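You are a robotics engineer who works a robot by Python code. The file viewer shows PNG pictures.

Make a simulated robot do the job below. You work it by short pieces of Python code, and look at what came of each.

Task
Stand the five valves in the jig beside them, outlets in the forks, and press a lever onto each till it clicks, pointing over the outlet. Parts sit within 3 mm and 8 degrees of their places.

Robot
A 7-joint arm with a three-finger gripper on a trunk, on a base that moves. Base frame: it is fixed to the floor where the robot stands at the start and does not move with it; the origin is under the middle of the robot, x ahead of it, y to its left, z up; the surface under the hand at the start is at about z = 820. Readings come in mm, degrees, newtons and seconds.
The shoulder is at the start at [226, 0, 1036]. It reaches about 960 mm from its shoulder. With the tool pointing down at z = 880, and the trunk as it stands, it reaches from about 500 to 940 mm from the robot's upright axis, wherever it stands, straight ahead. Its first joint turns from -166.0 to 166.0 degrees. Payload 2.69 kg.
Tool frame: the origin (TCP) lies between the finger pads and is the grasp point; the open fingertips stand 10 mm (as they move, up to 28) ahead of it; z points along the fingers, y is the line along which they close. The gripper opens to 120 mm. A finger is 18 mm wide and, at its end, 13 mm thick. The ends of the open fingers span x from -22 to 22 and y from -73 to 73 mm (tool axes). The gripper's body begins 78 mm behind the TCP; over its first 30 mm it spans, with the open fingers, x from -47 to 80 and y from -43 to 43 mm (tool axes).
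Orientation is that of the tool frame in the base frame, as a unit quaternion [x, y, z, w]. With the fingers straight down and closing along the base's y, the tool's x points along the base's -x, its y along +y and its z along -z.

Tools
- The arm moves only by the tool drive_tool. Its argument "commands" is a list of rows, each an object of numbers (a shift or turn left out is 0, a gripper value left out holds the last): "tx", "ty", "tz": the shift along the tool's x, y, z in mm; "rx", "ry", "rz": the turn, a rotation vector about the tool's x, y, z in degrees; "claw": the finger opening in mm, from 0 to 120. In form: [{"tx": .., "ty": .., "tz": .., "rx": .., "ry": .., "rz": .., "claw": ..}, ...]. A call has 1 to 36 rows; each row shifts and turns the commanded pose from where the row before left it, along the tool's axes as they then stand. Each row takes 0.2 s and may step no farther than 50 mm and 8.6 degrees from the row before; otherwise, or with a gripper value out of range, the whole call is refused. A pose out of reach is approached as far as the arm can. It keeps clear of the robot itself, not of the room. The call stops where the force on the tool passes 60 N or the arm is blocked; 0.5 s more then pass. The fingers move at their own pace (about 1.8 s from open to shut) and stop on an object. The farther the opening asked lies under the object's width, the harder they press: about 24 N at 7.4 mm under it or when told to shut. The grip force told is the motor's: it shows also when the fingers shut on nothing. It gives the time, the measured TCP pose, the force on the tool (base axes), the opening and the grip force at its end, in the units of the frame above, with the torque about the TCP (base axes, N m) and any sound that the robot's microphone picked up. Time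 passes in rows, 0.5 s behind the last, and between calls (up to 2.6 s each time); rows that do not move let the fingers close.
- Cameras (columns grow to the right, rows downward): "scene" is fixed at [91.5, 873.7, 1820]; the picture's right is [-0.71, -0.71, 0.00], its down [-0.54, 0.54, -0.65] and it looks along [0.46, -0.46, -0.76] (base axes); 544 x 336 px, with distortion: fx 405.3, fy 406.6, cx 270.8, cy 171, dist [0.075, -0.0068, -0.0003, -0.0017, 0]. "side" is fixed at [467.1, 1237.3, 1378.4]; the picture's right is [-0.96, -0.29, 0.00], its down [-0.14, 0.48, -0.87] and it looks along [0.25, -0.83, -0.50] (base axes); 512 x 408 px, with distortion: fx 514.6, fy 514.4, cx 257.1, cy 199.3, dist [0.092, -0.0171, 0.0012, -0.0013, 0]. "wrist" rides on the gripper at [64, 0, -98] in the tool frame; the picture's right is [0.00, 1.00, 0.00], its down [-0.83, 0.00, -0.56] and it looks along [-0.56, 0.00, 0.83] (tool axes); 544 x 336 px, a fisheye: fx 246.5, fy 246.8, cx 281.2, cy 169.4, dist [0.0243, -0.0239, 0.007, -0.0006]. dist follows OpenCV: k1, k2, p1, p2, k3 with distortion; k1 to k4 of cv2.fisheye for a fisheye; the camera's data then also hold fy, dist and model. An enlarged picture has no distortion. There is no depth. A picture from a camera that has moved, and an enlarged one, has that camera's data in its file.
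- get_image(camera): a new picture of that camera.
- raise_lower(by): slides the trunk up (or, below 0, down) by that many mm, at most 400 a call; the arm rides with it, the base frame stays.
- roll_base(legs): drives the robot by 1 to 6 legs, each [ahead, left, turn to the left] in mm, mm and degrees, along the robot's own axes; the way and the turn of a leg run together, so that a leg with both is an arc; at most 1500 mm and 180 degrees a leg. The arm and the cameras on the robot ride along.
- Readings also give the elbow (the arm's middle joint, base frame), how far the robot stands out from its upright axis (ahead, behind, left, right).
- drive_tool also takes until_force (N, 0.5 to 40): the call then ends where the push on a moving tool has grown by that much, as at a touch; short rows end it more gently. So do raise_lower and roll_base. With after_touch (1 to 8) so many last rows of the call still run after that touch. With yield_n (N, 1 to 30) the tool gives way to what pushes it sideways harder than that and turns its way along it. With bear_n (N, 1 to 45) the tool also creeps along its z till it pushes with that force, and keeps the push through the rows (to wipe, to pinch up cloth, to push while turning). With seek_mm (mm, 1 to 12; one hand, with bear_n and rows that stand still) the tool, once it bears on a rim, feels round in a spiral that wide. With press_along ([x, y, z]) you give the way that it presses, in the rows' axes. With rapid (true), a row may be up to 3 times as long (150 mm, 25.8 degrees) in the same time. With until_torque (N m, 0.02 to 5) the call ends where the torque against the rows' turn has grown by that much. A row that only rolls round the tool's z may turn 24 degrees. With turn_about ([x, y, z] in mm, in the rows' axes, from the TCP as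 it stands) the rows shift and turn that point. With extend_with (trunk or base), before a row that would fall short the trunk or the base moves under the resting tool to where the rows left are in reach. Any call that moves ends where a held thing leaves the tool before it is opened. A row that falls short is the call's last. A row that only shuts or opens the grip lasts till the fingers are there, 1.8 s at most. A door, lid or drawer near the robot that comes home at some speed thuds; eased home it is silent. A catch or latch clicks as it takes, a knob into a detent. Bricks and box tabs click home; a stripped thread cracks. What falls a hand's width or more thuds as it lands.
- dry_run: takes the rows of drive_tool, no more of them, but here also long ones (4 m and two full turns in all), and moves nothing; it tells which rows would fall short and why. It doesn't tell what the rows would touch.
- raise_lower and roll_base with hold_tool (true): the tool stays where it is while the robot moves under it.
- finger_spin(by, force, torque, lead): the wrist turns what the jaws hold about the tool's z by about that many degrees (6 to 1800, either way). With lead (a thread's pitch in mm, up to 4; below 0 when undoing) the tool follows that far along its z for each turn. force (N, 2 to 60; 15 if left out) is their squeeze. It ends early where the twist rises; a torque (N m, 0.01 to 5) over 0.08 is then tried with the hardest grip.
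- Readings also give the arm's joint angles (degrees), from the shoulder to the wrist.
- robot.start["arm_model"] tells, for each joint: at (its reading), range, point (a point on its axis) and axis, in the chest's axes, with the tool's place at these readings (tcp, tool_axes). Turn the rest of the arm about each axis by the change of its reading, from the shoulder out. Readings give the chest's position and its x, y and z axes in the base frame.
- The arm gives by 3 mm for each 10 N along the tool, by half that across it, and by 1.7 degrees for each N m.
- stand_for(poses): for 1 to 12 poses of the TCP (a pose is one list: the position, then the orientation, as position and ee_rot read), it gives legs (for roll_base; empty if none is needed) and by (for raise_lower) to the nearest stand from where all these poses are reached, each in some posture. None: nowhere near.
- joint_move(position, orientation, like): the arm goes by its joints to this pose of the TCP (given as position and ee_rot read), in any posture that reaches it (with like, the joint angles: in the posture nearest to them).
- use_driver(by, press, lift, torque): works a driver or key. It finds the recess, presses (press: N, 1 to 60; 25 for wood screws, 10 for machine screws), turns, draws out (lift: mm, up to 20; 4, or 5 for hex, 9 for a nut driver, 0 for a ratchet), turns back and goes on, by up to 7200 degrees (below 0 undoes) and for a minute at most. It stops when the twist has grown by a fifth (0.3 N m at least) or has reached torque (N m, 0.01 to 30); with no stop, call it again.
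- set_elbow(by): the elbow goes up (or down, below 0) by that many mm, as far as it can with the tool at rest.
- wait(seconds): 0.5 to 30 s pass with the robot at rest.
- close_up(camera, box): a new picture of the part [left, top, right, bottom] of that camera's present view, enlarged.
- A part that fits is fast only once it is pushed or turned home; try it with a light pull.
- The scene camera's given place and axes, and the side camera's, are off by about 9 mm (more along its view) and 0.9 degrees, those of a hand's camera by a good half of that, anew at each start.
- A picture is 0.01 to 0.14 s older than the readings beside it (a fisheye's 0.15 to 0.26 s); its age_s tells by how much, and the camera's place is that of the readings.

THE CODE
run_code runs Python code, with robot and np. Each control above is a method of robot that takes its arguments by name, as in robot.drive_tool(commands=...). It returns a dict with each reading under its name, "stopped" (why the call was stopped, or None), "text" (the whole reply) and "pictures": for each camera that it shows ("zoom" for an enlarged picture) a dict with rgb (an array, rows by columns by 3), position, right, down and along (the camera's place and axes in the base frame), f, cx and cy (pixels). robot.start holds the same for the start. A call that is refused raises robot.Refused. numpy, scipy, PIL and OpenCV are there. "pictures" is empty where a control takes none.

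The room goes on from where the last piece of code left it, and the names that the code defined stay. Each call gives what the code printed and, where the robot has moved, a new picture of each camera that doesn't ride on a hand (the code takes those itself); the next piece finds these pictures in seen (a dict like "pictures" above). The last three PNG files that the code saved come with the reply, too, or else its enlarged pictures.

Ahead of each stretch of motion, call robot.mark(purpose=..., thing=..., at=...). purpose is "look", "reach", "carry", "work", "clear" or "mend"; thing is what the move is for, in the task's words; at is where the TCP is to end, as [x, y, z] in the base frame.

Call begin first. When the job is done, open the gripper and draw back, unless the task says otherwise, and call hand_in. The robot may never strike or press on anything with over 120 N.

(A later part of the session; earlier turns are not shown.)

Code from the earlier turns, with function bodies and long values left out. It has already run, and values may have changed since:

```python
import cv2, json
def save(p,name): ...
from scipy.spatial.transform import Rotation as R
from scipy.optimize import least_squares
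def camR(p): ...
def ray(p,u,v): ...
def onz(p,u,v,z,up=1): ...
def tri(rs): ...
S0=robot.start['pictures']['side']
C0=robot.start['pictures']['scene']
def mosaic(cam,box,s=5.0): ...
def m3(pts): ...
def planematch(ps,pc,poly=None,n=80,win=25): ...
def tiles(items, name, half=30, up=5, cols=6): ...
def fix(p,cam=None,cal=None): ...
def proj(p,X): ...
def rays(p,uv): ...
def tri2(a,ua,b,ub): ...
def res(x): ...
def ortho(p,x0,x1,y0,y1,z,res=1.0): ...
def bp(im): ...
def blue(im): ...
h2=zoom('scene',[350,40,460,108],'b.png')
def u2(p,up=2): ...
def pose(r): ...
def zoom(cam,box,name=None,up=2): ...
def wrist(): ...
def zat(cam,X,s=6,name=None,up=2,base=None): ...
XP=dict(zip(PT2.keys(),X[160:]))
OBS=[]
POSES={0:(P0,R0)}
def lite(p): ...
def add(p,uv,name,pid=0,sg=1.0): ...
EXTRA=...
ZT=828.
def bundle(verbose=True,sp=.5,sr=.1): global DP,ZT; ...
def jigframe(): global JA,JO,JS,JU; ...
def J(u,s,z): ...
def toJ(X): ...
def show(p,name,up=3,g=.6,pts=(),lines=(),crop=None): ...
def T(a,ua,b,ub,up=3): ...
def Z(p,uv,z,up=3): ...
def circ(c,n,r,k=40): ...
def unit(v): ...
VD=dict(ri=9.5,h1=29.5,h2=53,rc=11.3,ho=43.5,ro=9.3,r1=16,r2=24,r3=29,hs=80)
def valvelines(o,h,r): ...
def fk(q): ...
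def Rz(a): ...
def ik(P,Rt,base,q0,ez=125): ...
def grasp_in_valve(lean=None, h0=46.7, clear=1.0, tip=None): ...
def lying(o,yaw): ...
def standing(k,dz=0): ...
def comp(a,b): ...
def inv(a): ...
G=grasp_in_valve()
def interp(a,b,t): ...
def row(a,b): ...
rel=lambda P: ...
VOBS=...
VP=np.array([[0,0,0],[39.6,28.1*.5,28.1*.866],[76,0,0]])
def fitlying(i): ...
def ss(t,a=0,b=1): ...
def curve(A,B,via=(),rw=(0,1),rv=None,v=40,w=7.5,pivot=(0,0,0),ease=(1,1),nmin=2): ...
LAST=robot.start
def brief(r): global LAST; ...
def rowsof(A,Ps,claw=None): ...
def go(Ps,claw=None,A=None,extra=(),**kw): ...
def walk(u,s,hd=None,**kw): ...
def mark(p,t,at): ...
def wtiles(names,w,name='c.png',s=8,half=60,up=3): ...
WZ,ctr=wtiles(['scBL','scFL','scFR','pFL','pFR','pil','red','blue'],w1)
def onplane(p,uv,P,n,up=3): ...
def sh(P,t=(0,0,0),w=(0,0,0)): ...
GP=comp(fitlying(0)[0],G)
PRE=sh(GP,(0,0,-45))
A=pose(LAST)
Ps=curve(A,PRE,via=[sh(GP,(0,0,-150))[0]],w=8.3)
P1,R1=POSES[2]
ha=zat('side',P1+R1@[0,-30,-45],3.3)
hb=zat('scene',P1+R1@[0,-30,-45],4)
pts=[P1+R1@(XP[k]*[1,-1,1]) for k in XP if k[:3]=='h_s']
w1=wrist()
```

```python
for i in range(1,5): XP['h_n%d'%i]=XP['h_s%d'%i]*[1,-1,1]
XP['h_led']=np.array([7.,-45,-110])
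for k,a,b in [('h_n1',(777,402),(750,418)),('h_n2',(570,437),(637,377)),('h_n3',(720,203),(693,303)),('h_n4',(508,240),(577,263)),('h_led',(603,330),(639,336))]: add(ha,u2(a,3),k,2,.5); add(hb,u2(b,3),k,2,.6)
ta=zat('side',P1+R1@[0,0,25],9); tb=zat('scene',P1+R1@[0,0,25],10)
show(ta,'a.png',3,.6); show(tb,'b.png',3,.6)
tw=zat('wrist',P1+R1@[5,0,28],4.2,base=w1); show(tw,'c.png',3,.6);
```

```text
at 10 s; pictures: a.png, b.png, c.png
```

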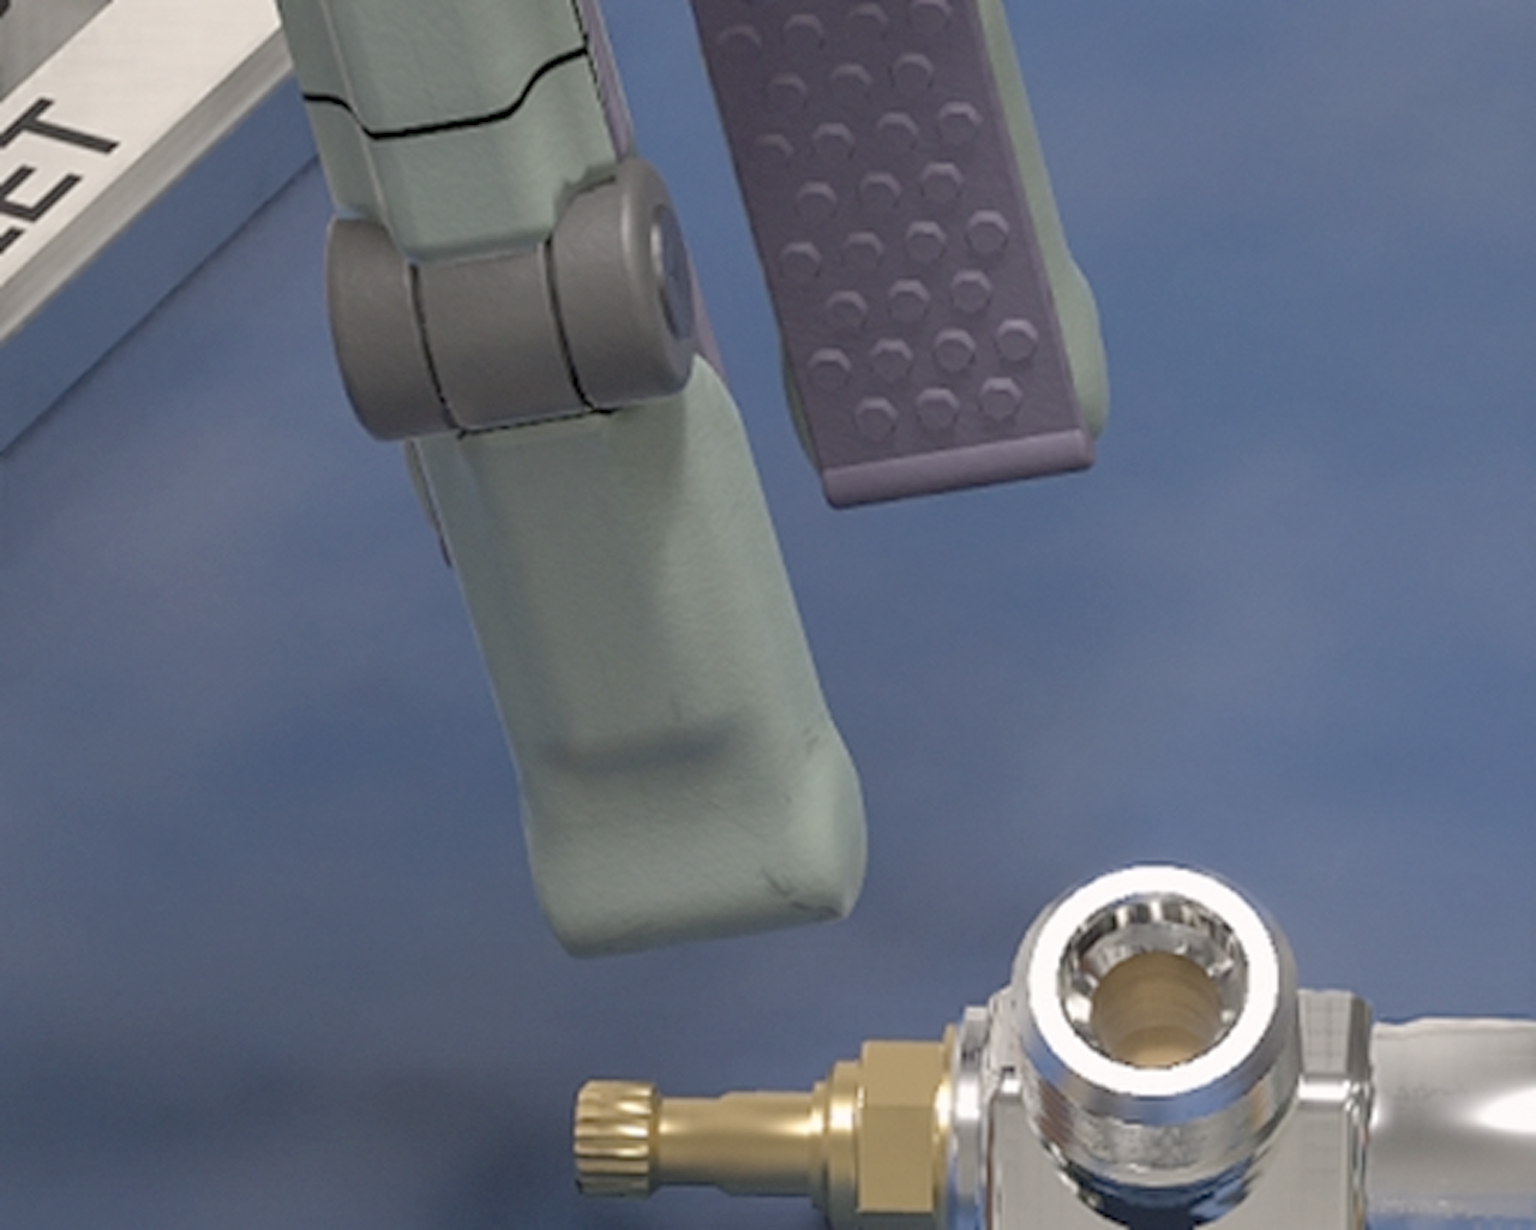

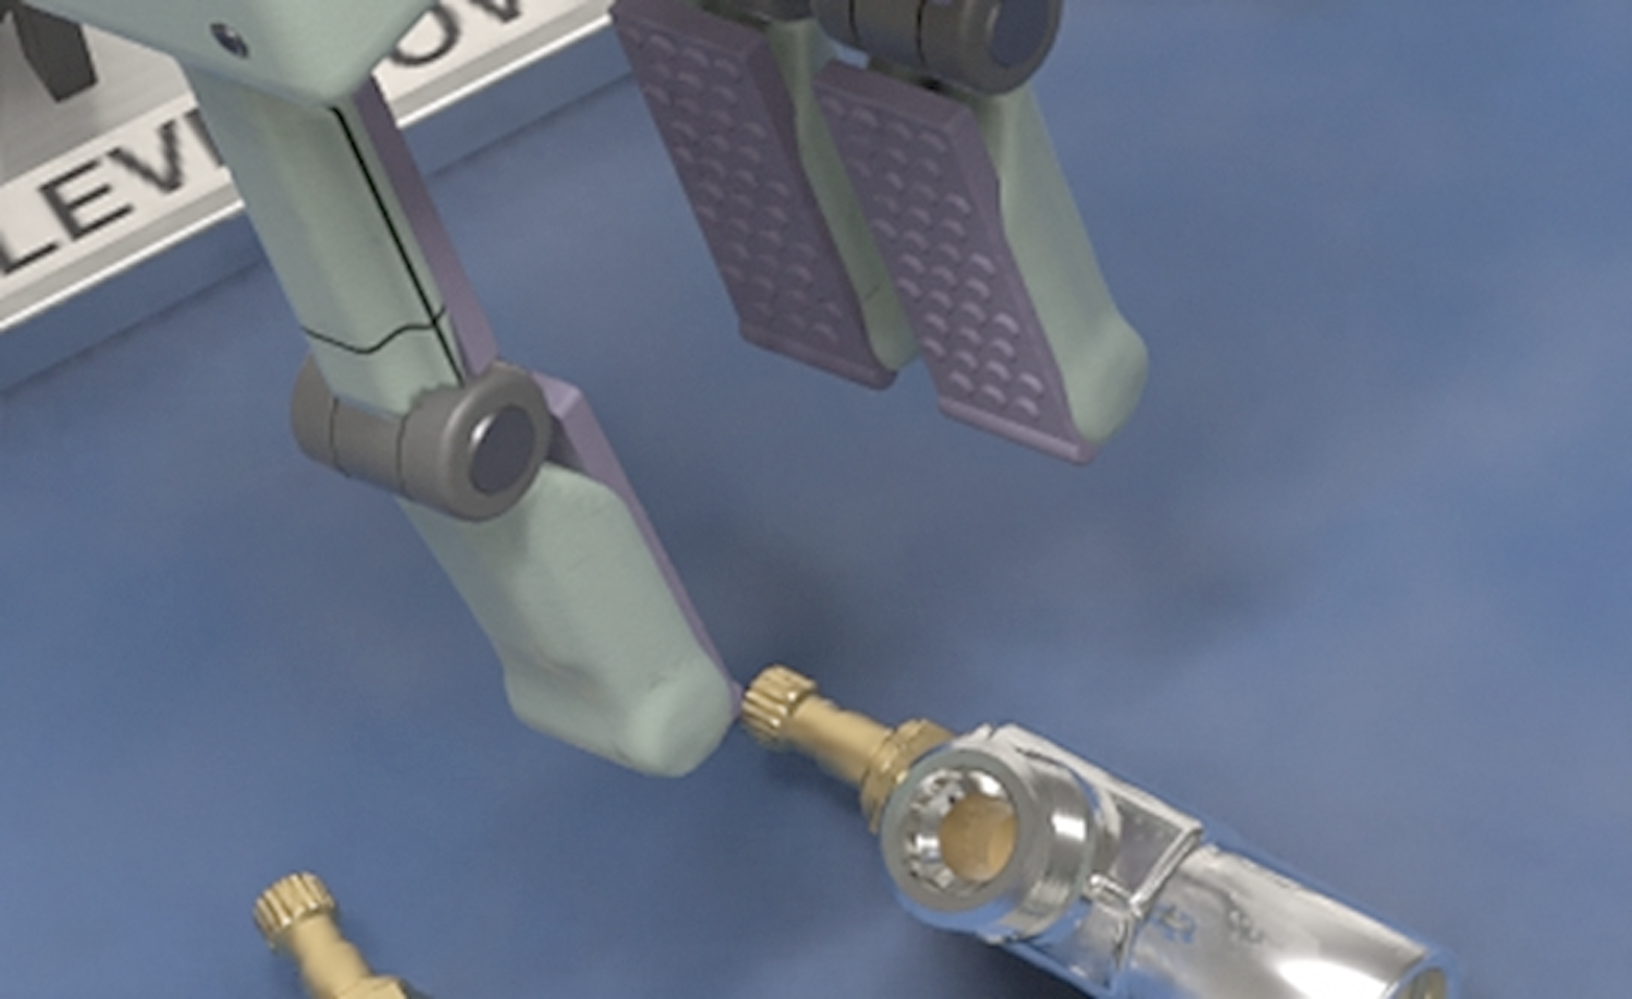

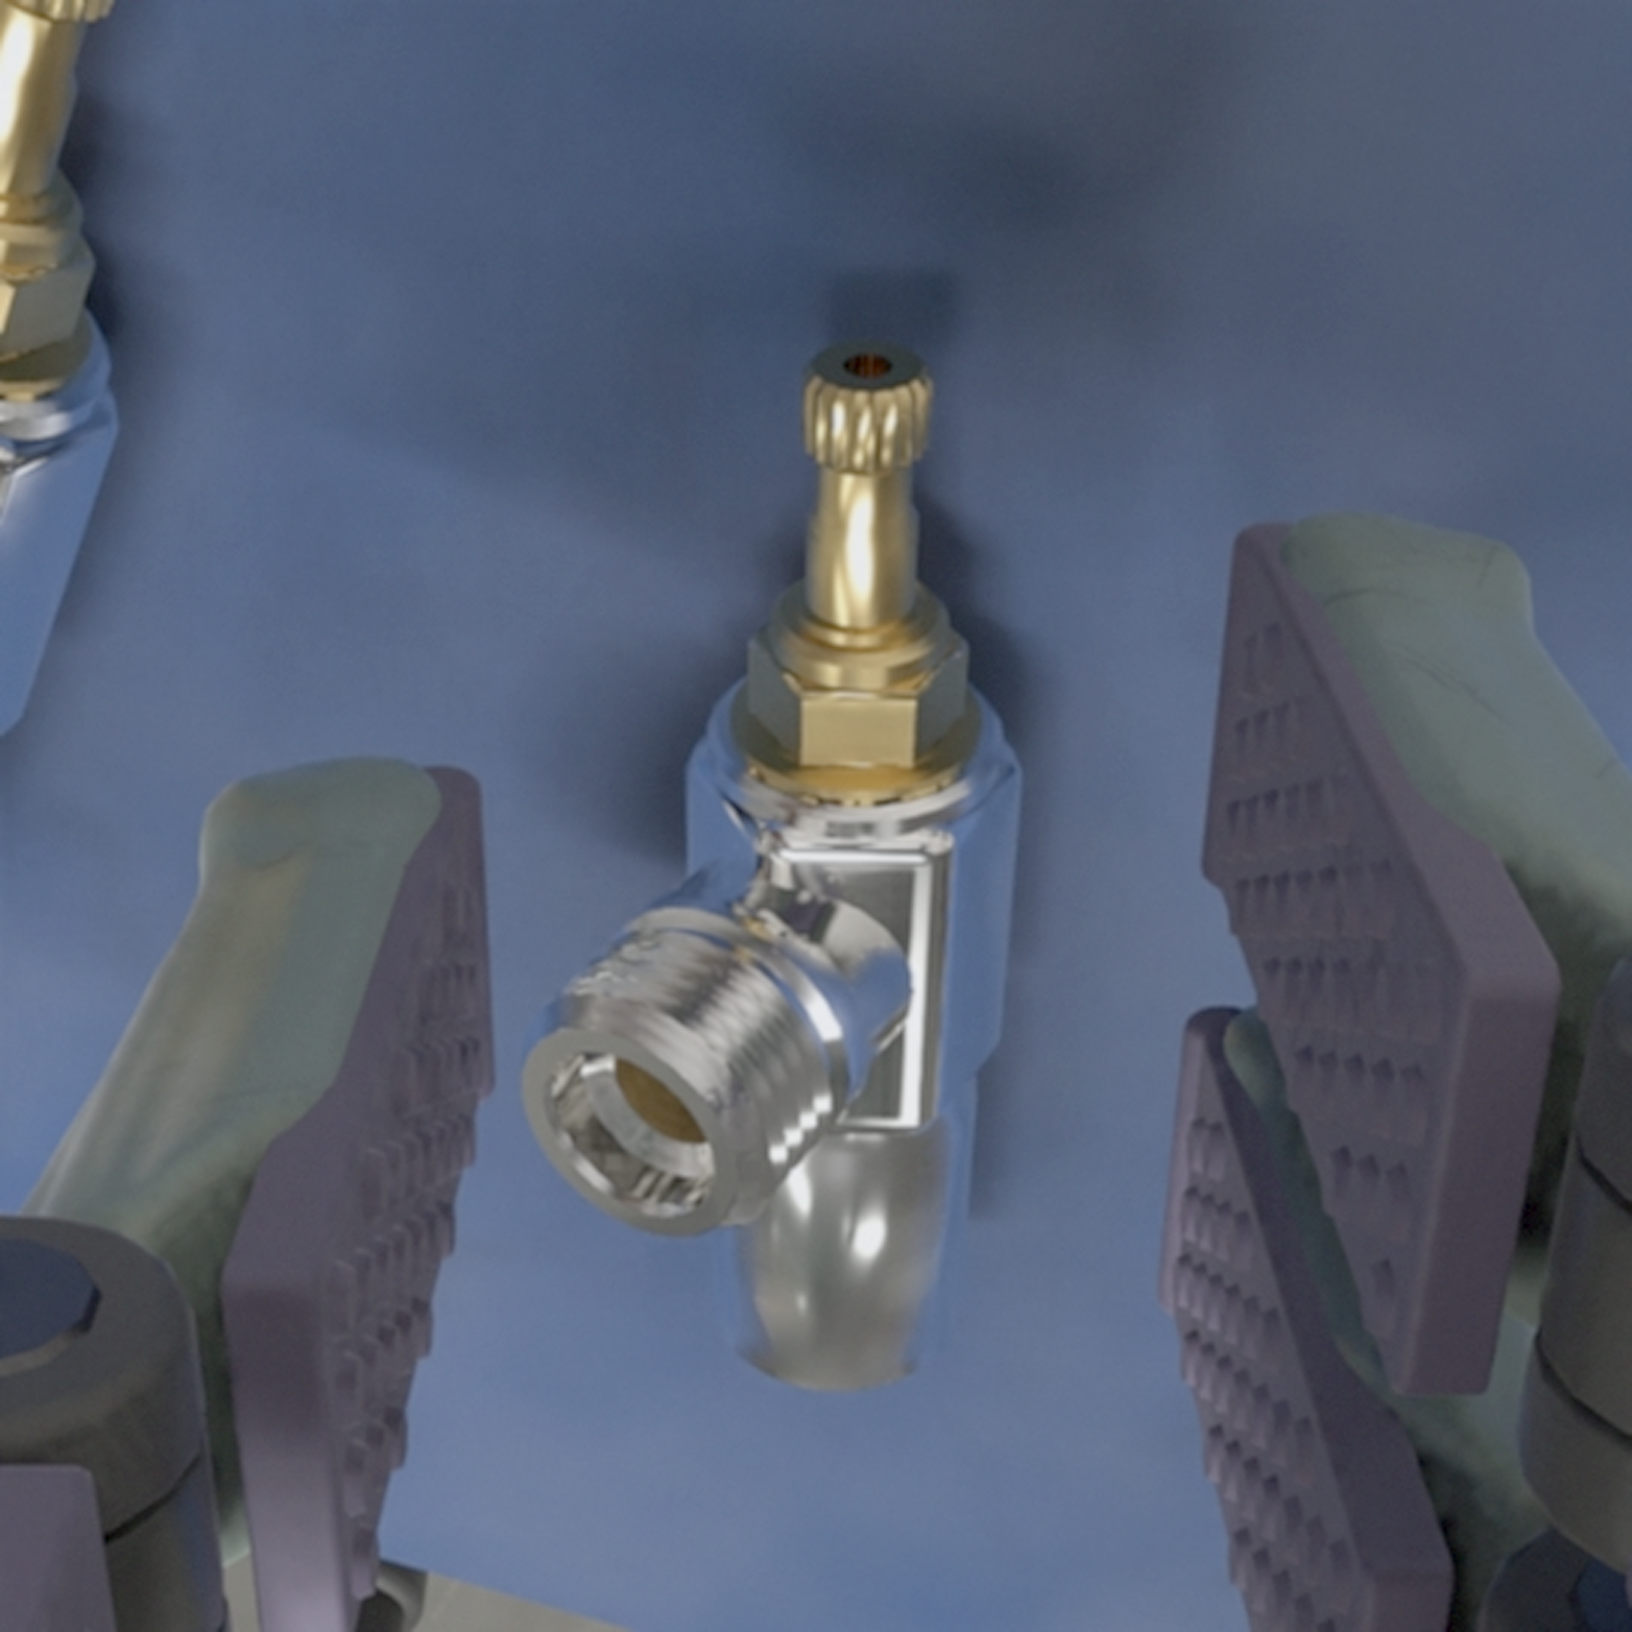

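```python
for i in range(5):
    o,Rv=fitlying(i)[0]; XP['o%d'%i]=o+Rv@VP[1]
    for p,uv in VOBS[i]: add(p,u2(uv[1],3),'o%d'%i,0,.7)
add(tw,u2((629,1131),3),'o0',2,1.2)
for k,x,y,obs in [('Ao',-21.5,19,[(ta,(1090,452)),(tb,(1090,452)),(tw,(1173,1303))]),('Ai',-4.5,19,[(ta,(828,490)),(tb,(945,407)),(tw,(1205,1020))]),('Bi',4.5,19,[(tb,(889,380)),(tw,(1218,870))]),('Bo',21.5,19,[(tb,(746,335)),(tw,(1257,537))]),('Tp',8.5,-19,[(tw,(461,780))]),('Tm',-8.5,-19,[(tw,(478,1088)),(tb,(736,697))])]:
    XP['h_'+k]=np.array([x,y,27.])
    for p,uv in obs: add(p,u2(uv,3),'h_'+k,2,1.5)
EXTRA.append(lambda X,zt:np.r_[np.concatenate([(X['h_n%d'%i]-X['h_s%d'%i]*[1,-1,1])/.2 for i in range(1,5)]),(X['h_Ao']-X['h_Bo']*[-1,1,1])/.2,(X['h_Ai']-X['h_Bi']*[-1,1,1])/.2,(X['h_Tp']-X['h_Tm']*[-1,1,1])/.2,(X['h_Ao']-X['h_Ai'])[1:]/.2,(X['h_Tp']*[1,-1,1]-X['h_Ai'])[1:]/.3])
bundle(sp=1.2,sr=.25); jigframe(); print(JO,JA,DP,{k:v for k,v in XP.items() if k[0]=='h'})
WZ,ctr=wtiles(['o1','o2','o3','scFR','pFR'],w1)
```

```text
cost 36.44802721036529 {'side': array([-2.05, -2.32, -5.88, -0.3 , -0.15,  0.2 ]), 'scene': array([ 6.65, -7.15, -3.1 , -0.05,  0.81, -0.  ]), 'wrist': array([-2.45,  1.04, -7.63,  0.06, -0.03, -0.32])} 
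ZT 818.6817283675549 1.449557561527907 wrist sd [0.44 0.88 1.24 0.17 0.15 0.15] scFL [848.64 657.41 831.62] [1.13 1.17 1.5 ]
[849.75 494.45   0.  ] -10.299411387482493 {0: array([-0.05,  0.48, -0.08, -0.06,  0.03,  0.17]), 1: array([-0.06, -0.71, -0.25, -0.01,  0.14, -0.06]), 2: array([ 0.1 ,  0.5 ,  0.11,  0.1 ,  0.17, -0.16])} {'h_s1': array([-17.1 ,  42.51, -91.69]), 'h_s2': array([ 17.04,  42.48, -91.6 ]), 'h_tA': array([-12.93,  70.83,   9.63]), 'h_tB': array([13.22, 70.79, 10.16]), 'h_s3': array([ -17.08,   42.53, -127.77]), 'h_s4': array([  17.1 ,   42.59, -127.76]), 'h_n1': array([-17.08, -42.48, -91.68]), 'h_n2': array([ 17.05, -42.43, -91.66]), 'h_n3': array([ -17.08,  -42.54, -127.7 ]), 'h_n4': array([  17.12,  -42.62, -127.76]), 'h_led': array([   6.45,  -43.56, -109.96]), 'h_Ao': array([-21.94,  19.1 ,  27.21]), 'h_Ai': array([-4.17, 19.12, 27.24]), 'h_Bi': array([ 4.19, 19.12, 27.33]), 'h_Bo': array([21.83, 19.1 , 27.2 ]), 'h_Tp': array([  8.81, -19.22,  27.3 ]), 'h_Tm': array([ -8.74, -19.26,  27.3 ])}
at 10 s; pictures: c.png
```

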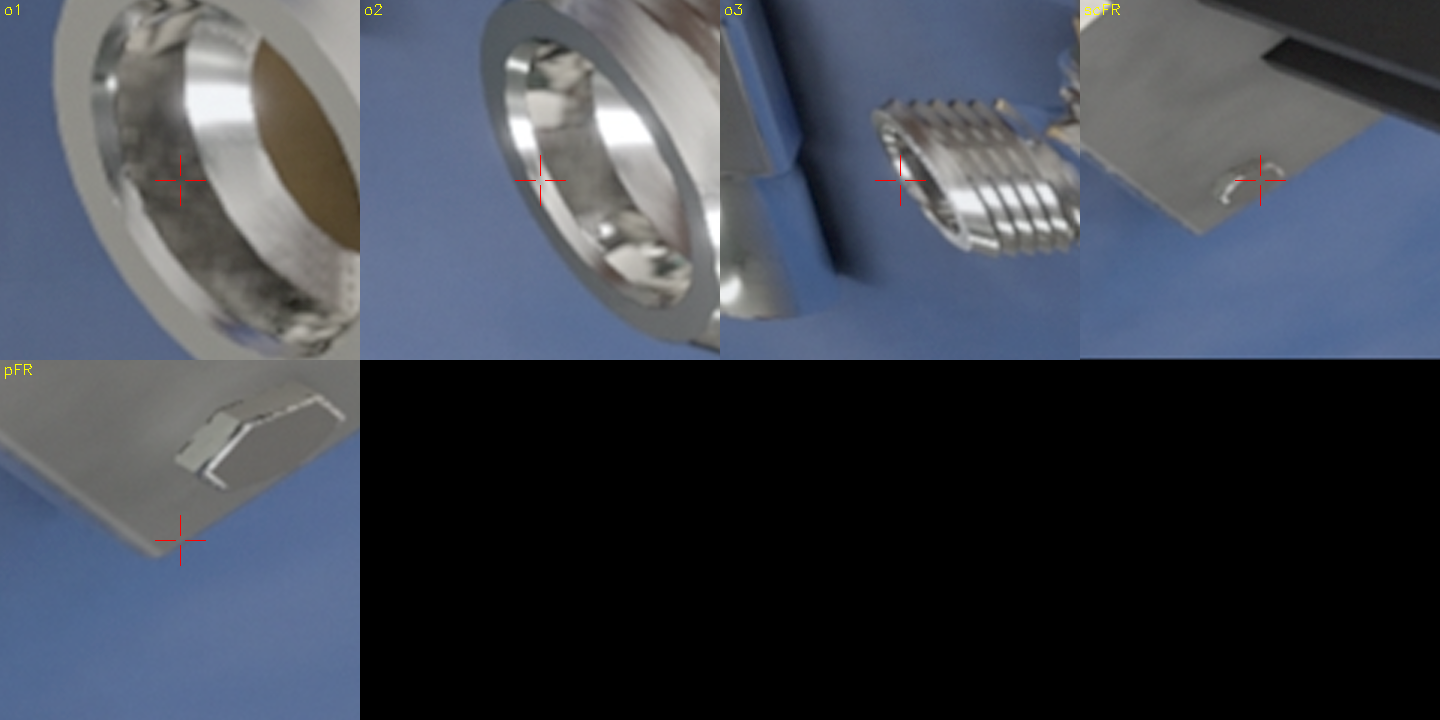

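```python
for k,o in {'o1':(48,-7),'o2':(57,-7),'o3':(22,0),'scFR':(-6,6),'pFR':(-24,19)}.items(): add(WZ[k],ctr[k]+np.array(o)/3,k,2,1.5)
bundle(sp=.7,sr=.2); jigframe(); print(JO,JA,DP,{k:v for k,v in XP.items() if k[0]=='h'})
def truepose(pid): P,Rr=POSES[pid]; return P+DP[pid][:3],R.from_rotvec(np.radians(DP[pid][3:])).as_matrix()@Rr
for i in range(5): print(fitlying(i)[1:])
VD.update(ri=9.35,h1=26.5,h2=51,rc=11.2)
def vl(V): return valvelines(V[0],V[1][:,0],V[1]@[0,.5,.866])
def repose(p,Pread,Ptrue):
    D=comp(Ptrue,inv(Pread)); q=dict(p); q['position']=D[0]+D[1]@p['position']
    for k in('right','down','along'): q[k]=D[1]@p[k]
    return q
V=fitlying(0)[0]
show(repose(tw,POSES[2],truepose(2)),'a.png',2,.7,lines=vl(V))
def fkpose(r):
    p,Rr,_=fk(np.array(r['joint angles'])); Rc=Rz(r['robot x, y, heading'][2]); return np.array(r['chest position'])+Rc@p,Rc@Rr
def dpose(a,b): return np.r_[a[0]-b[0],np.degrees(R.from_matrix(a[1]@b[1].T).as_rotvec())]
print('fk-read',dpose(fkpose(LAST),pose(LAST)),LAST['chest position'],LAST['robot x, y, heading']); print('true-PRE',dpose(truepose(2),PRE))
print((w1['position']-P1)@R1, R1.T@camR(w1)); print(LAST['text'])
```

```text
cost 42.87257063764185 {'side': array([-2.25, -2.33, -6.14, -0.29, -0.13,  0.21]), 'scene': array([ 6.43, -7.13, -3.67, -0.05,  0.83,  0.01]), 'wrist': array([-2.57,  1.57, -8.74,  0.23, -0.  , -0.38])} 
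ZT 818.6128529816893 1.3140913162668295 wrist sd [0.34 0.81 1.13 0.14 0.11 0.11] scFL [848.38 657.64 832.  ] [0.76 0.77 1.38]
[849.7  494.34   0.  ] -10.280910668726731 {0: array([-0.18,  0.19, -0.07, -0.05, -0.08,  0.09]), 1: array([ 0.02, -0.57, -0.25,  0.  ,  0.04, -0.15]), 2: array([0.15, 0.47, 0.24, 0.05, 0.16, 0.08])} {'h_s1': array([-17.05,  42.35, -91.73]), 'h_s2': array([ 17.1 ,  42.27, -91.68]), 'h_tA': array([-12.88,  70.61,   9.65]), 'h_tB': array([13.3 , 70.58, 10.12]), 'h_s3': array([ -17.07,   42.37, -127.83]), 'h_s4': array([  17.11,   42.4 , -127.85]), 'h_n1': array([-17.02, -42.33, -91.69]), 'h_n2': array([ 17.11, -42.22, -91.71]), 'h_n3': array([ -17.04,  -42.38, -127.74]), 'h_n4': array([  17.15,  -42.41, -127.85]), 'h_led': array([   6.57,  -43.25, -109.93]), 'h_Ao': array([-22.08,  19.24,  27.49]), 'h_Ai': array([-4.24, 19.27, 27.51]), 'h_Bi': array([ 4.22, 19.27, 27.6 ]), 'h_Bo': array([21.96, 19.25, 27.5 ]), 'h_Tp': array([  8.86, -19.4 ,  27.49]), 'h_Tm': array([ -8.81, -19.44,  27.46])}
(array([654.94, 523.73, 828.52,  14.37]), np.float64(1.2799545826319203))
(array([668.35, 605.53, 828.8 , -10.47]), np.float64(1.1563497663693336))
(array([668.05, 658.61, 828.87, -13.3 ]), np.float64(1.9680596547322577))
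(array([691.29, 706.98, 828.51,  -7.06]), np.float64(0.8892645977070196))
(array([692.39, 783.65, 828.3 , -20.84]), np.float64(1.7921700823361266))
fk-read [-0.22 -3.94 -1.08 -0.09  0.11 -0.2 ] [123.8, 654.1, 1035.2] [-3.2, 679.3, -10.4]
true-PRE [ 0.89 -1.33 -0.89  0.27 -0.17  0.04]
[ 63.47  -0.87 -98.43] [[ 0.   -0.83 -0.56]
 [ 1.    0.    0.  ]
 [-0.   -0.56  0.83]]
time_s: 10.1
position: [724.9, 542.3, 894.3]
ee_rot: [0.987, 0.124, -0.105, 0.012]
ft_force: [0.7, -0.9, -0.6]
ft_torque: [-0.01, 0.0, -0.01]
finger_gap: 36.3
grip_force: 0.0
joint angles: [42.7, 111.4, -99.3, 88.6, -64.3, 93.5, 17.9]
elbow: [451.0, 388.4, 1164.9]
joints allow a turn about the tool's z of: [160.0, -190.0]
trunk travel left (down, up): [-613.0, 0.0]
robot x, y, heading: [-3.2, 679.3, -10.4]
stands out: [843.0, 306.0, 306.0, 306.0]
chest position: [123.8, 654.1, 1035.2]
chest axes: [[0.9842, -0.1772, 0.0001], [0.1772, 0.9842, 0.0], [-0.0001, 0.0, 1.0]]
at 10 s; pictures: a.png
```

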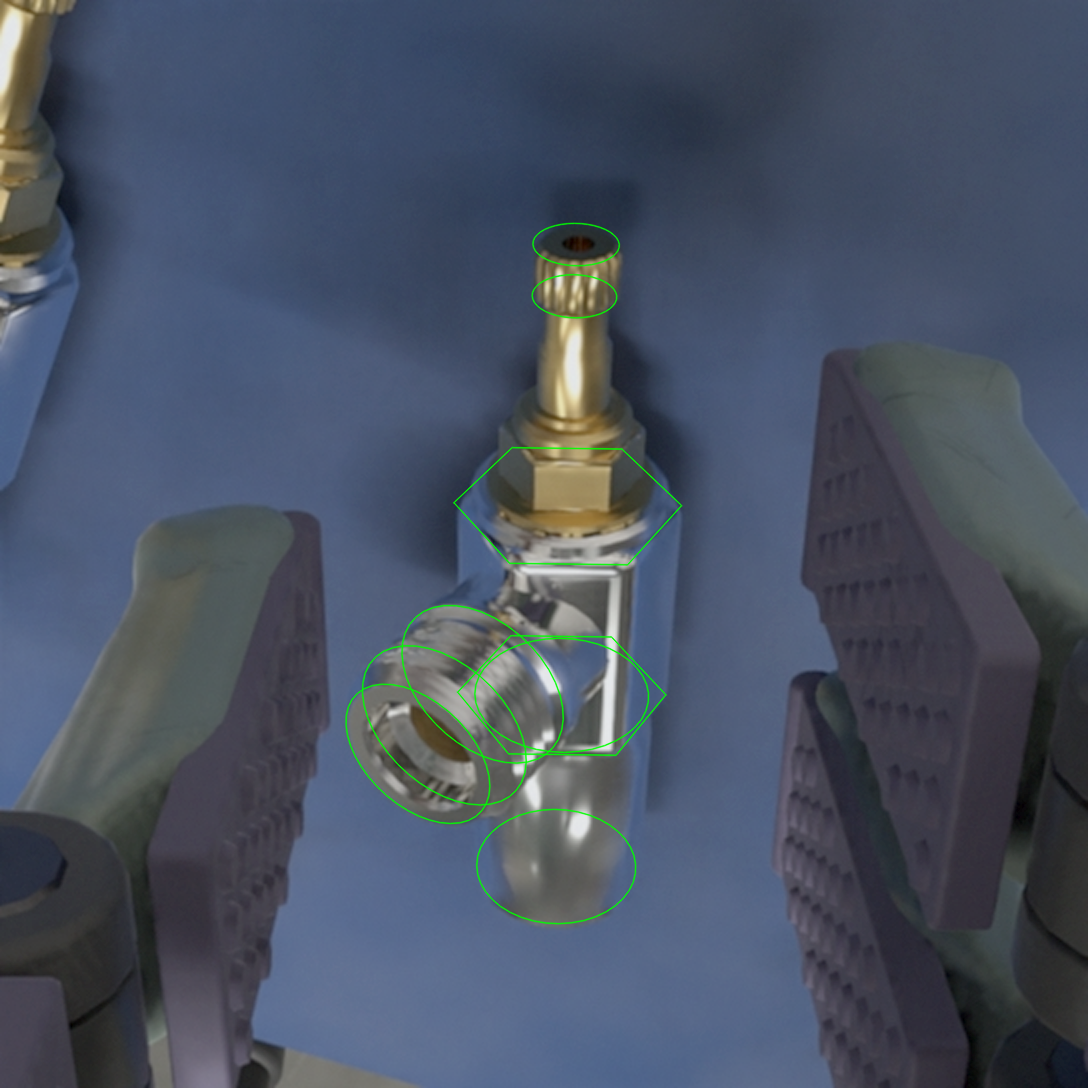

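```python
aw=np.arctan2(0.5569,0.8306)
for pid in POSES:
    p=[o[0] for o in OBS if o[3]==pid and o[0]['cam']=='wrist'][0]
    M=POSES[pid][1].T@camR(p); print(np.degrees(np.arctan2(-M[0,2],M[2,2])))
aw=np.radians(33.9)
MNT=(np.array([64.,0,-98]),np.array([[0,1,0],[-np.cos(aw),0,-np.sin(aw)],[-np.sin(aw),0,np.cos(aw)]]).T)
def campose(p):
    U,_,Vt=np.linalg.svd(camR(p)); return comp((np.array(p['position']),U@Vt),inv(MNT))
def mount(p,P):
    q=dict(p); q['position'],Rc=comp(P,MNT); q['right'],q['down'],q['along']=Rc.T; return q
CP={}
for pid in POSES:
    CP[pid]=campose([o[0] for o in OBS if o[3]==pid and o[0]['cam']=='wrist'][0]); print(pid,dpose(CP[pid],POSES[pid]))
OBS[:]=[((mount(p,POSES[pid]) if p['cam']=='wrist' else p),uv,n,pid,sg) for p,uv,n,pid,sg in OBS]
bundle(sp=.5,sr=.15); jigframe(); print(JO,JA,DP,{k:v for k,v in XP.items() if k[:3] in('h_A','h_B','h_T')})
V=fitlying(0)[0]; print(V[0])
for k in range(3): print(dpose(campose(wrist()),POSES[2]))
```

```text
33.84099320669141
33.73929549910346
33.829822920375484
0 [-0.5   0.16  0.63 -0.12  0.06  0.15]
1 [-0.02 -1.03  0.42 -0.    0.16  0.26]
2 [-0.47  0.51  0.43  0.05 -0.06  0.22]
cost 44.71827799768903 {'side': array([-2.2 , -2.44, -6.47, -0.29, -0.14,  0.21]), 'scene': array([ 6.58, -7.28, -3.99, -0.05,  0.82,  0.  ]), 'wrist': array([-3.38,  2.55, -8.94,  0.38,  0.09, -0.58])} 
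ZT 818.7031736907736 1.2577466244789446 wrist sd [0.31 0.77 1.1  0.12 0.09 0.09] scFL [848.5  657.72 832.05] [0.62 0.61 1.32]
[849.84 494.42   0.  ] -10.27052527197862 {0: array([-0.18,  0.14, -0.04, -0.04, -0.03,  0.06]), 1: array([-0.01, -0.56, -0.21, -0.01,  0.07, -0.12]), 2: array([0.19, 0.46, 0.21, 0.02, 0.15, 0.08])} {'h_Ao': array([-22.07,  19.21,  27.37]), 'h_Ai': array([-4.23, 19.24, 27.39]), 'h_Bi': array([ 4.21, 19.24, 27.48]), 'h_Bo': array([21.95, 19.21, 27.38]), 'h_Tp': array([  8.86, -19.43,  27.35]), 'h_Tm': array([ -8.8 , -19.47,  27.32])}
[655.01 523.79 828.61]
[-0.47  0.51  0.43  0.05 -0.06  0.22]
[-0.47  0.51  0.43  0.05 -0.06  0.22]
[-0.47  0.51  0.43  0.05 -0.06  0.22]
at 10 s; pictures: none, as the robot has not moved
```

```python
LEAN=9.5; TIP=28.2; G=grasp_in_valve(h0=47.2,clear=0.8)
V=fitlying(0)[0]; V[0][2]=ZT+10; GP=comp(V,G)
A=truepose(2); tg=sh(GP,(0,0,-1.5))
r=go(curve(A,tg,via=[sh(GP,(0,0,-25))[0]],v=14),A=A)
def screwfind(p,uv,rad):
    g=cv2.cvtColor(p['rgb'],cv2.COLOR_RGB2GRAY).astype(np.float32); u,v=uv; n=int(rad*3)
    x0,y0=int(round(u))-n,int(round(v))-n
    if x0<0 or y0<0 or x0+2*n+1>g.shape[1] or y0+2*n+1>g.shape[0]: return None
    w=g[y0:y0+2*n+1,x0:x0+2*n+1]; bg=np.median(w); up=6
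    W=cv2.resize(w,None,fx=up,fy=up,interpolation=cv2.INTER_CUBIC)
    cs,_=cv2.findContours((W<bg*.62).astype(np.uint8),cv2.RETR_EXTERNAL,cv2.CHAIN_APPROX_NONE); best=None
    for c in cs:
        m=cv2.moments(cv2.convexHull(c))
        if m['m00']<.2*np.pi*(rad*up)**2 or m['m00']>1.6*np.pi*(rad*up)**2: continue
        q=np.array([(m['m10']/m['m00']+.5)/up-.5+x0,(m['m01']/m['m00']+.5)/up-.5+y0])
        if best is None or np.linalg.norm(q-uv)<np.linalg.norm(best-uv): best=q
    return best
def est():
    w=wrist(); a,b=pose(LAST),campose(w); return interp(a,b,.5),w
E,w1=est(); print('est-GP',dpose(E,GP), dpose(campose(w1),pose(LAST)))
tw=zat('wrist',E[0]+E[1]@[0,0,24],3.5,base=w1); show(mount(tw,E),'a.png',2,.7,lines=vl(V))
def tipl(E,gap,tz=28.2):
    L=[]
    for x0,x1,s in [(-22.3,-4,1),(4,22.3,1),(-9.2,9.2,-1)]:
        L.append(E[0]+np.array([[x0,s*gap/2,tz-30],[x0,s*gap/2,tz],[x1,s*gap/2,tz],[x1,s*gap/2,tz-30]])@E[1].T)
    return L
ta=zat('side',E[0]+E[1]@[0,0,20],8); show(ta,'b.png',2,.7,lines=tipl(E,36.3)+vl(V));
```

```text
t 11.7 pos [712.9, 538.0, 854.1] J [-142.5   18.5  854.1] F [0.6, 0.2, 0.6] T [0.01, -0.03, -0.02] gap 36.3 0.0 q [46.0, 109.1, -100.8, 94.9, -68.1, 87.3, 20.1] elb [443.2, 370.7, 1148.8] STOP None {"joints allow a turn about the tool's z of": [160.0, -190.0]}
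  n 6 err [-0.52 -0.76  1.67] [0.   0.33 0.04]
est-GP [-0.8  -0.72  2.67  0.01  0.25  0.19] [-1.05 -0.03 -0.97  0.01 -0.17  0.31]
at 12 s; pictures: scene, side, a.png, b.png
```

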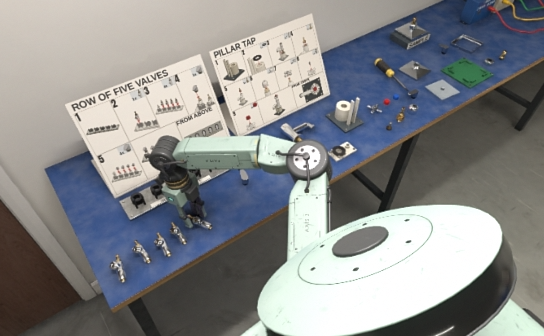

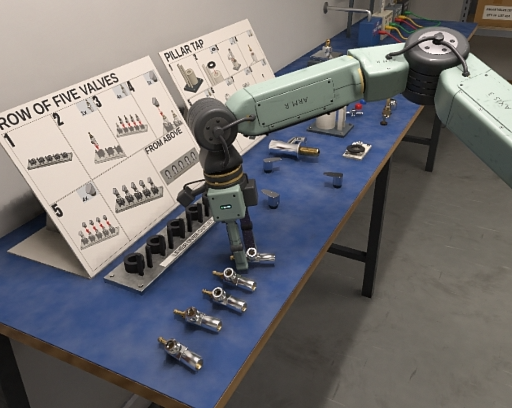

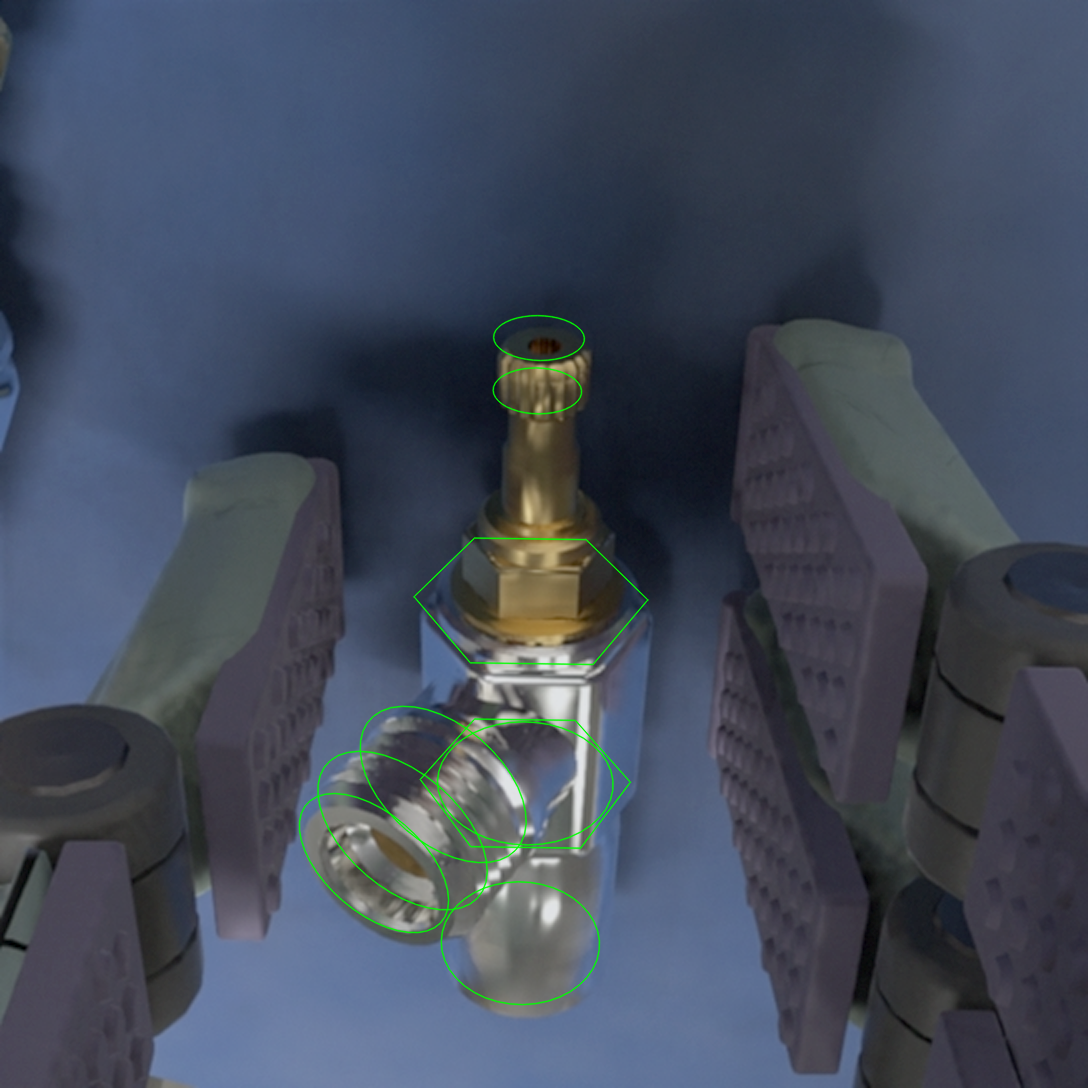

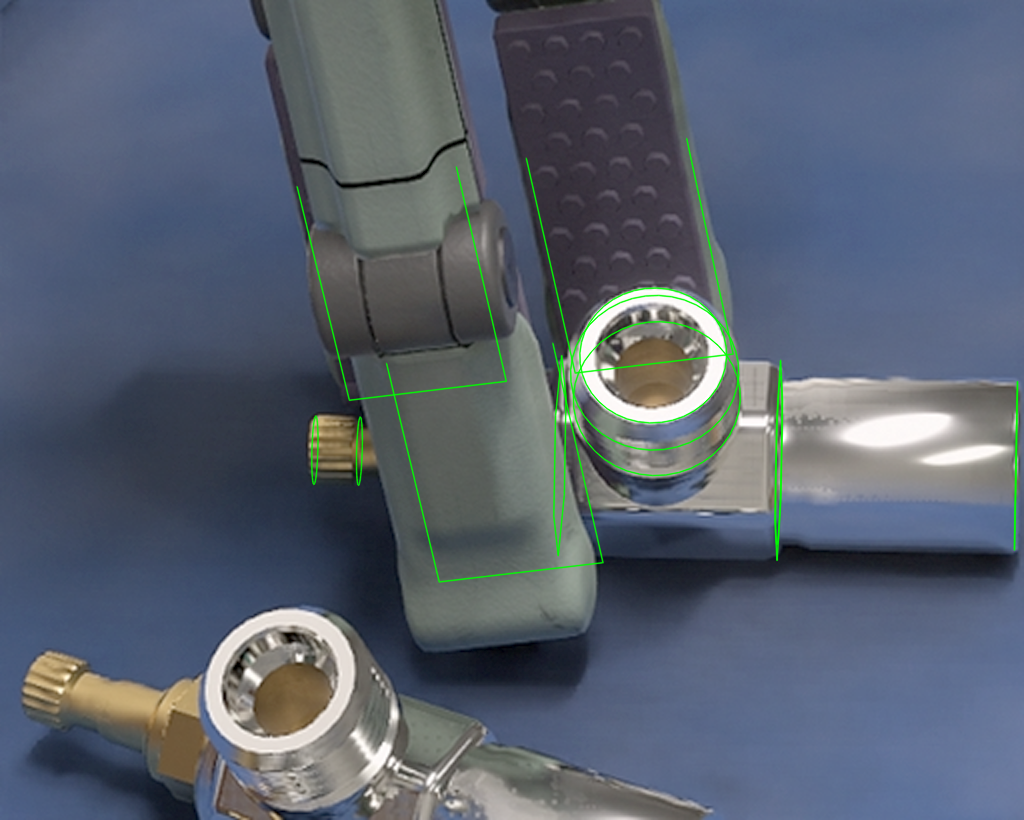

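```python
def screwobs(E,name=None):
    out=[];it=[]
    for cam,B in (('side',S0),('scene',C0)):
        for pre,sg in (('h_n',-1),('h_s',1)):
            c=E[0]+E[1]@[0,42*sg,-110]; vd=B['position']-c
            cs=sg*E[1][:,1]@unit(vd)
            if cs<.2: continue
            uv0=proj(fix(B),c)[0]
            if not(0<uv0[0]<B['rgb'].shape[1] and 0<uv0[1]<B['rgb'].shape[0]): continue
            p=zat(cam,c,7 if cam=='side' else 9)
            for i in range(1,5):
                Xh=XP[pre+str(i)]; uv=proj(fix(p),E[0]+E[1]@Xh)[0]; k=p['f']/np.linalg.norm(vd); q=screwfind(p,uv,2.15*k)
                if q is not None and np.linalg.norm(q-uv)<3*k: out.append((p,q,Xh,'hand',(.12 if cs>.5 else .25)*k)); it.append((p['rgb'],*q,cam+str(i)))
    if name and it: tiles(it,name,20,4,8)
    return out
def refine(w,obs,verbose=True):
    a,b=pose(LAST),campose(w)
    def mk(x): return a[0]+x[:3],R.from_rotvec(np.radians(x[3:])).as_matrix()@a[1]
    def f(x):
        E=mk(x); r=[x/[.7,.7,.7,.2,.2,.2],(dpose(E,b)-[.4,0,-.3,0,0,-.2])/[.8,.8,.8,.2,.2,.2]]
        for p,uv,Xx,kind,sg in obs:
            q=fix(mount(p,E)) if p['cam']=='wrist' else fix(p)
            r.append((proj(q,E[0]+E[1]@Xx if kind=='hand' else Xx)[0]-uv)/sg)
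        return np.concatenate(r)
    s=least_squares(f,np.zeros(6),loss='soft_l1',f_scale=2)
    if verbose: print('refine',s.x,'res',s.fun[12:].round(1))
    return mk(s.x)
so=screwobs(E,'a.png')
E=refine(w1,so+[(tw,u2((543,347)),V[0]+V[1]@[78.5,0,0],'world',.7),(tw,u2((378,873)),V[0]+V[1]@VP[1],'world',1)])
print(dpose(E,GP), 'in valve',V[1].T@(E[0]-GP[0]))
```

```text
refine [-0.13  0.59 -1.27 -0.13  0.03 -0.04] res [ 1.  -0.6  0.8 -0.3  0.3 -0.  -0.8  0.3  0.1 -0.1  0.1 -0.2 -0.4 -0.1 -1.  -0.2  0.   0.1  0.   1. ]
[-0.41 -0.11  1.88 -0.13  0.36 -0.  ] in valve [-0.42 -0.    1.88]
at 12 s; pictures: a.png
```

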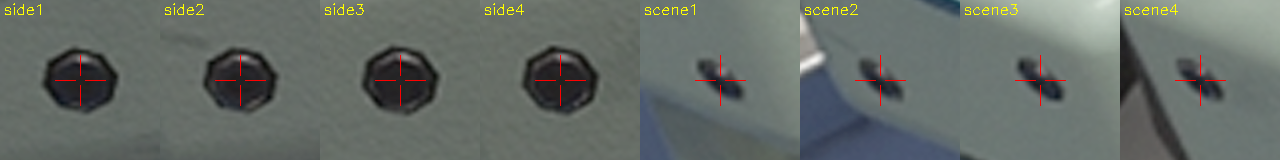

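```python
r=go([GP],A=E,extra=[{'claw':12}])
E,w1=est(); E=refine(w1,screwobs(E)); print(dpose(E,GP), 'in valve',V[1].T@(E[0]-GP[0]))
tw=zat('wrist',E[0]+E[1]@[0,0,24],3.5,base=w1); show(mount(tw,E),'a.png',2,.6,lines=vl(V))
ta=zat('side',E[0]+E[1]@[0,0,20],8); show(ta,'b.png',2,.7,lines=vl(V));
```

```text
t 12.6 pos [712.2, 539.1, 852.1] J [-143.4   19.4  852.1] F [0.3, -0.2, 0.8] T [0.01, 0.01, 0.02] gap 21.6 20.5 q [46.2, 109.1, -100.9, 95.3, -68.5, 86.8, 20.4] elb [442.8, 371.8, 1147.8] STOP None {"joints allow a turn about the tool's z of": [160.0, -190.0]}
  n 2 err [-0.98  0.4   1.15] [-0.05 -0.14  0.04]
refine [ 0.78 -0.07 -1.03 -0.02 -0.06 -0.02] res [ 0.5 -0.2  0.2 -0.3  0.5  0.4 -0.7  0.1  0.1 -0.   0.  -0.3 -0.   0.1 -0.6 -0.2]
[-0.2   0.33  0.13 -0.08 -0.2   0.02] in valve [-0.11  0.37  0.13]
at 13 s; pictures: scene, side, a.png, b.png
```

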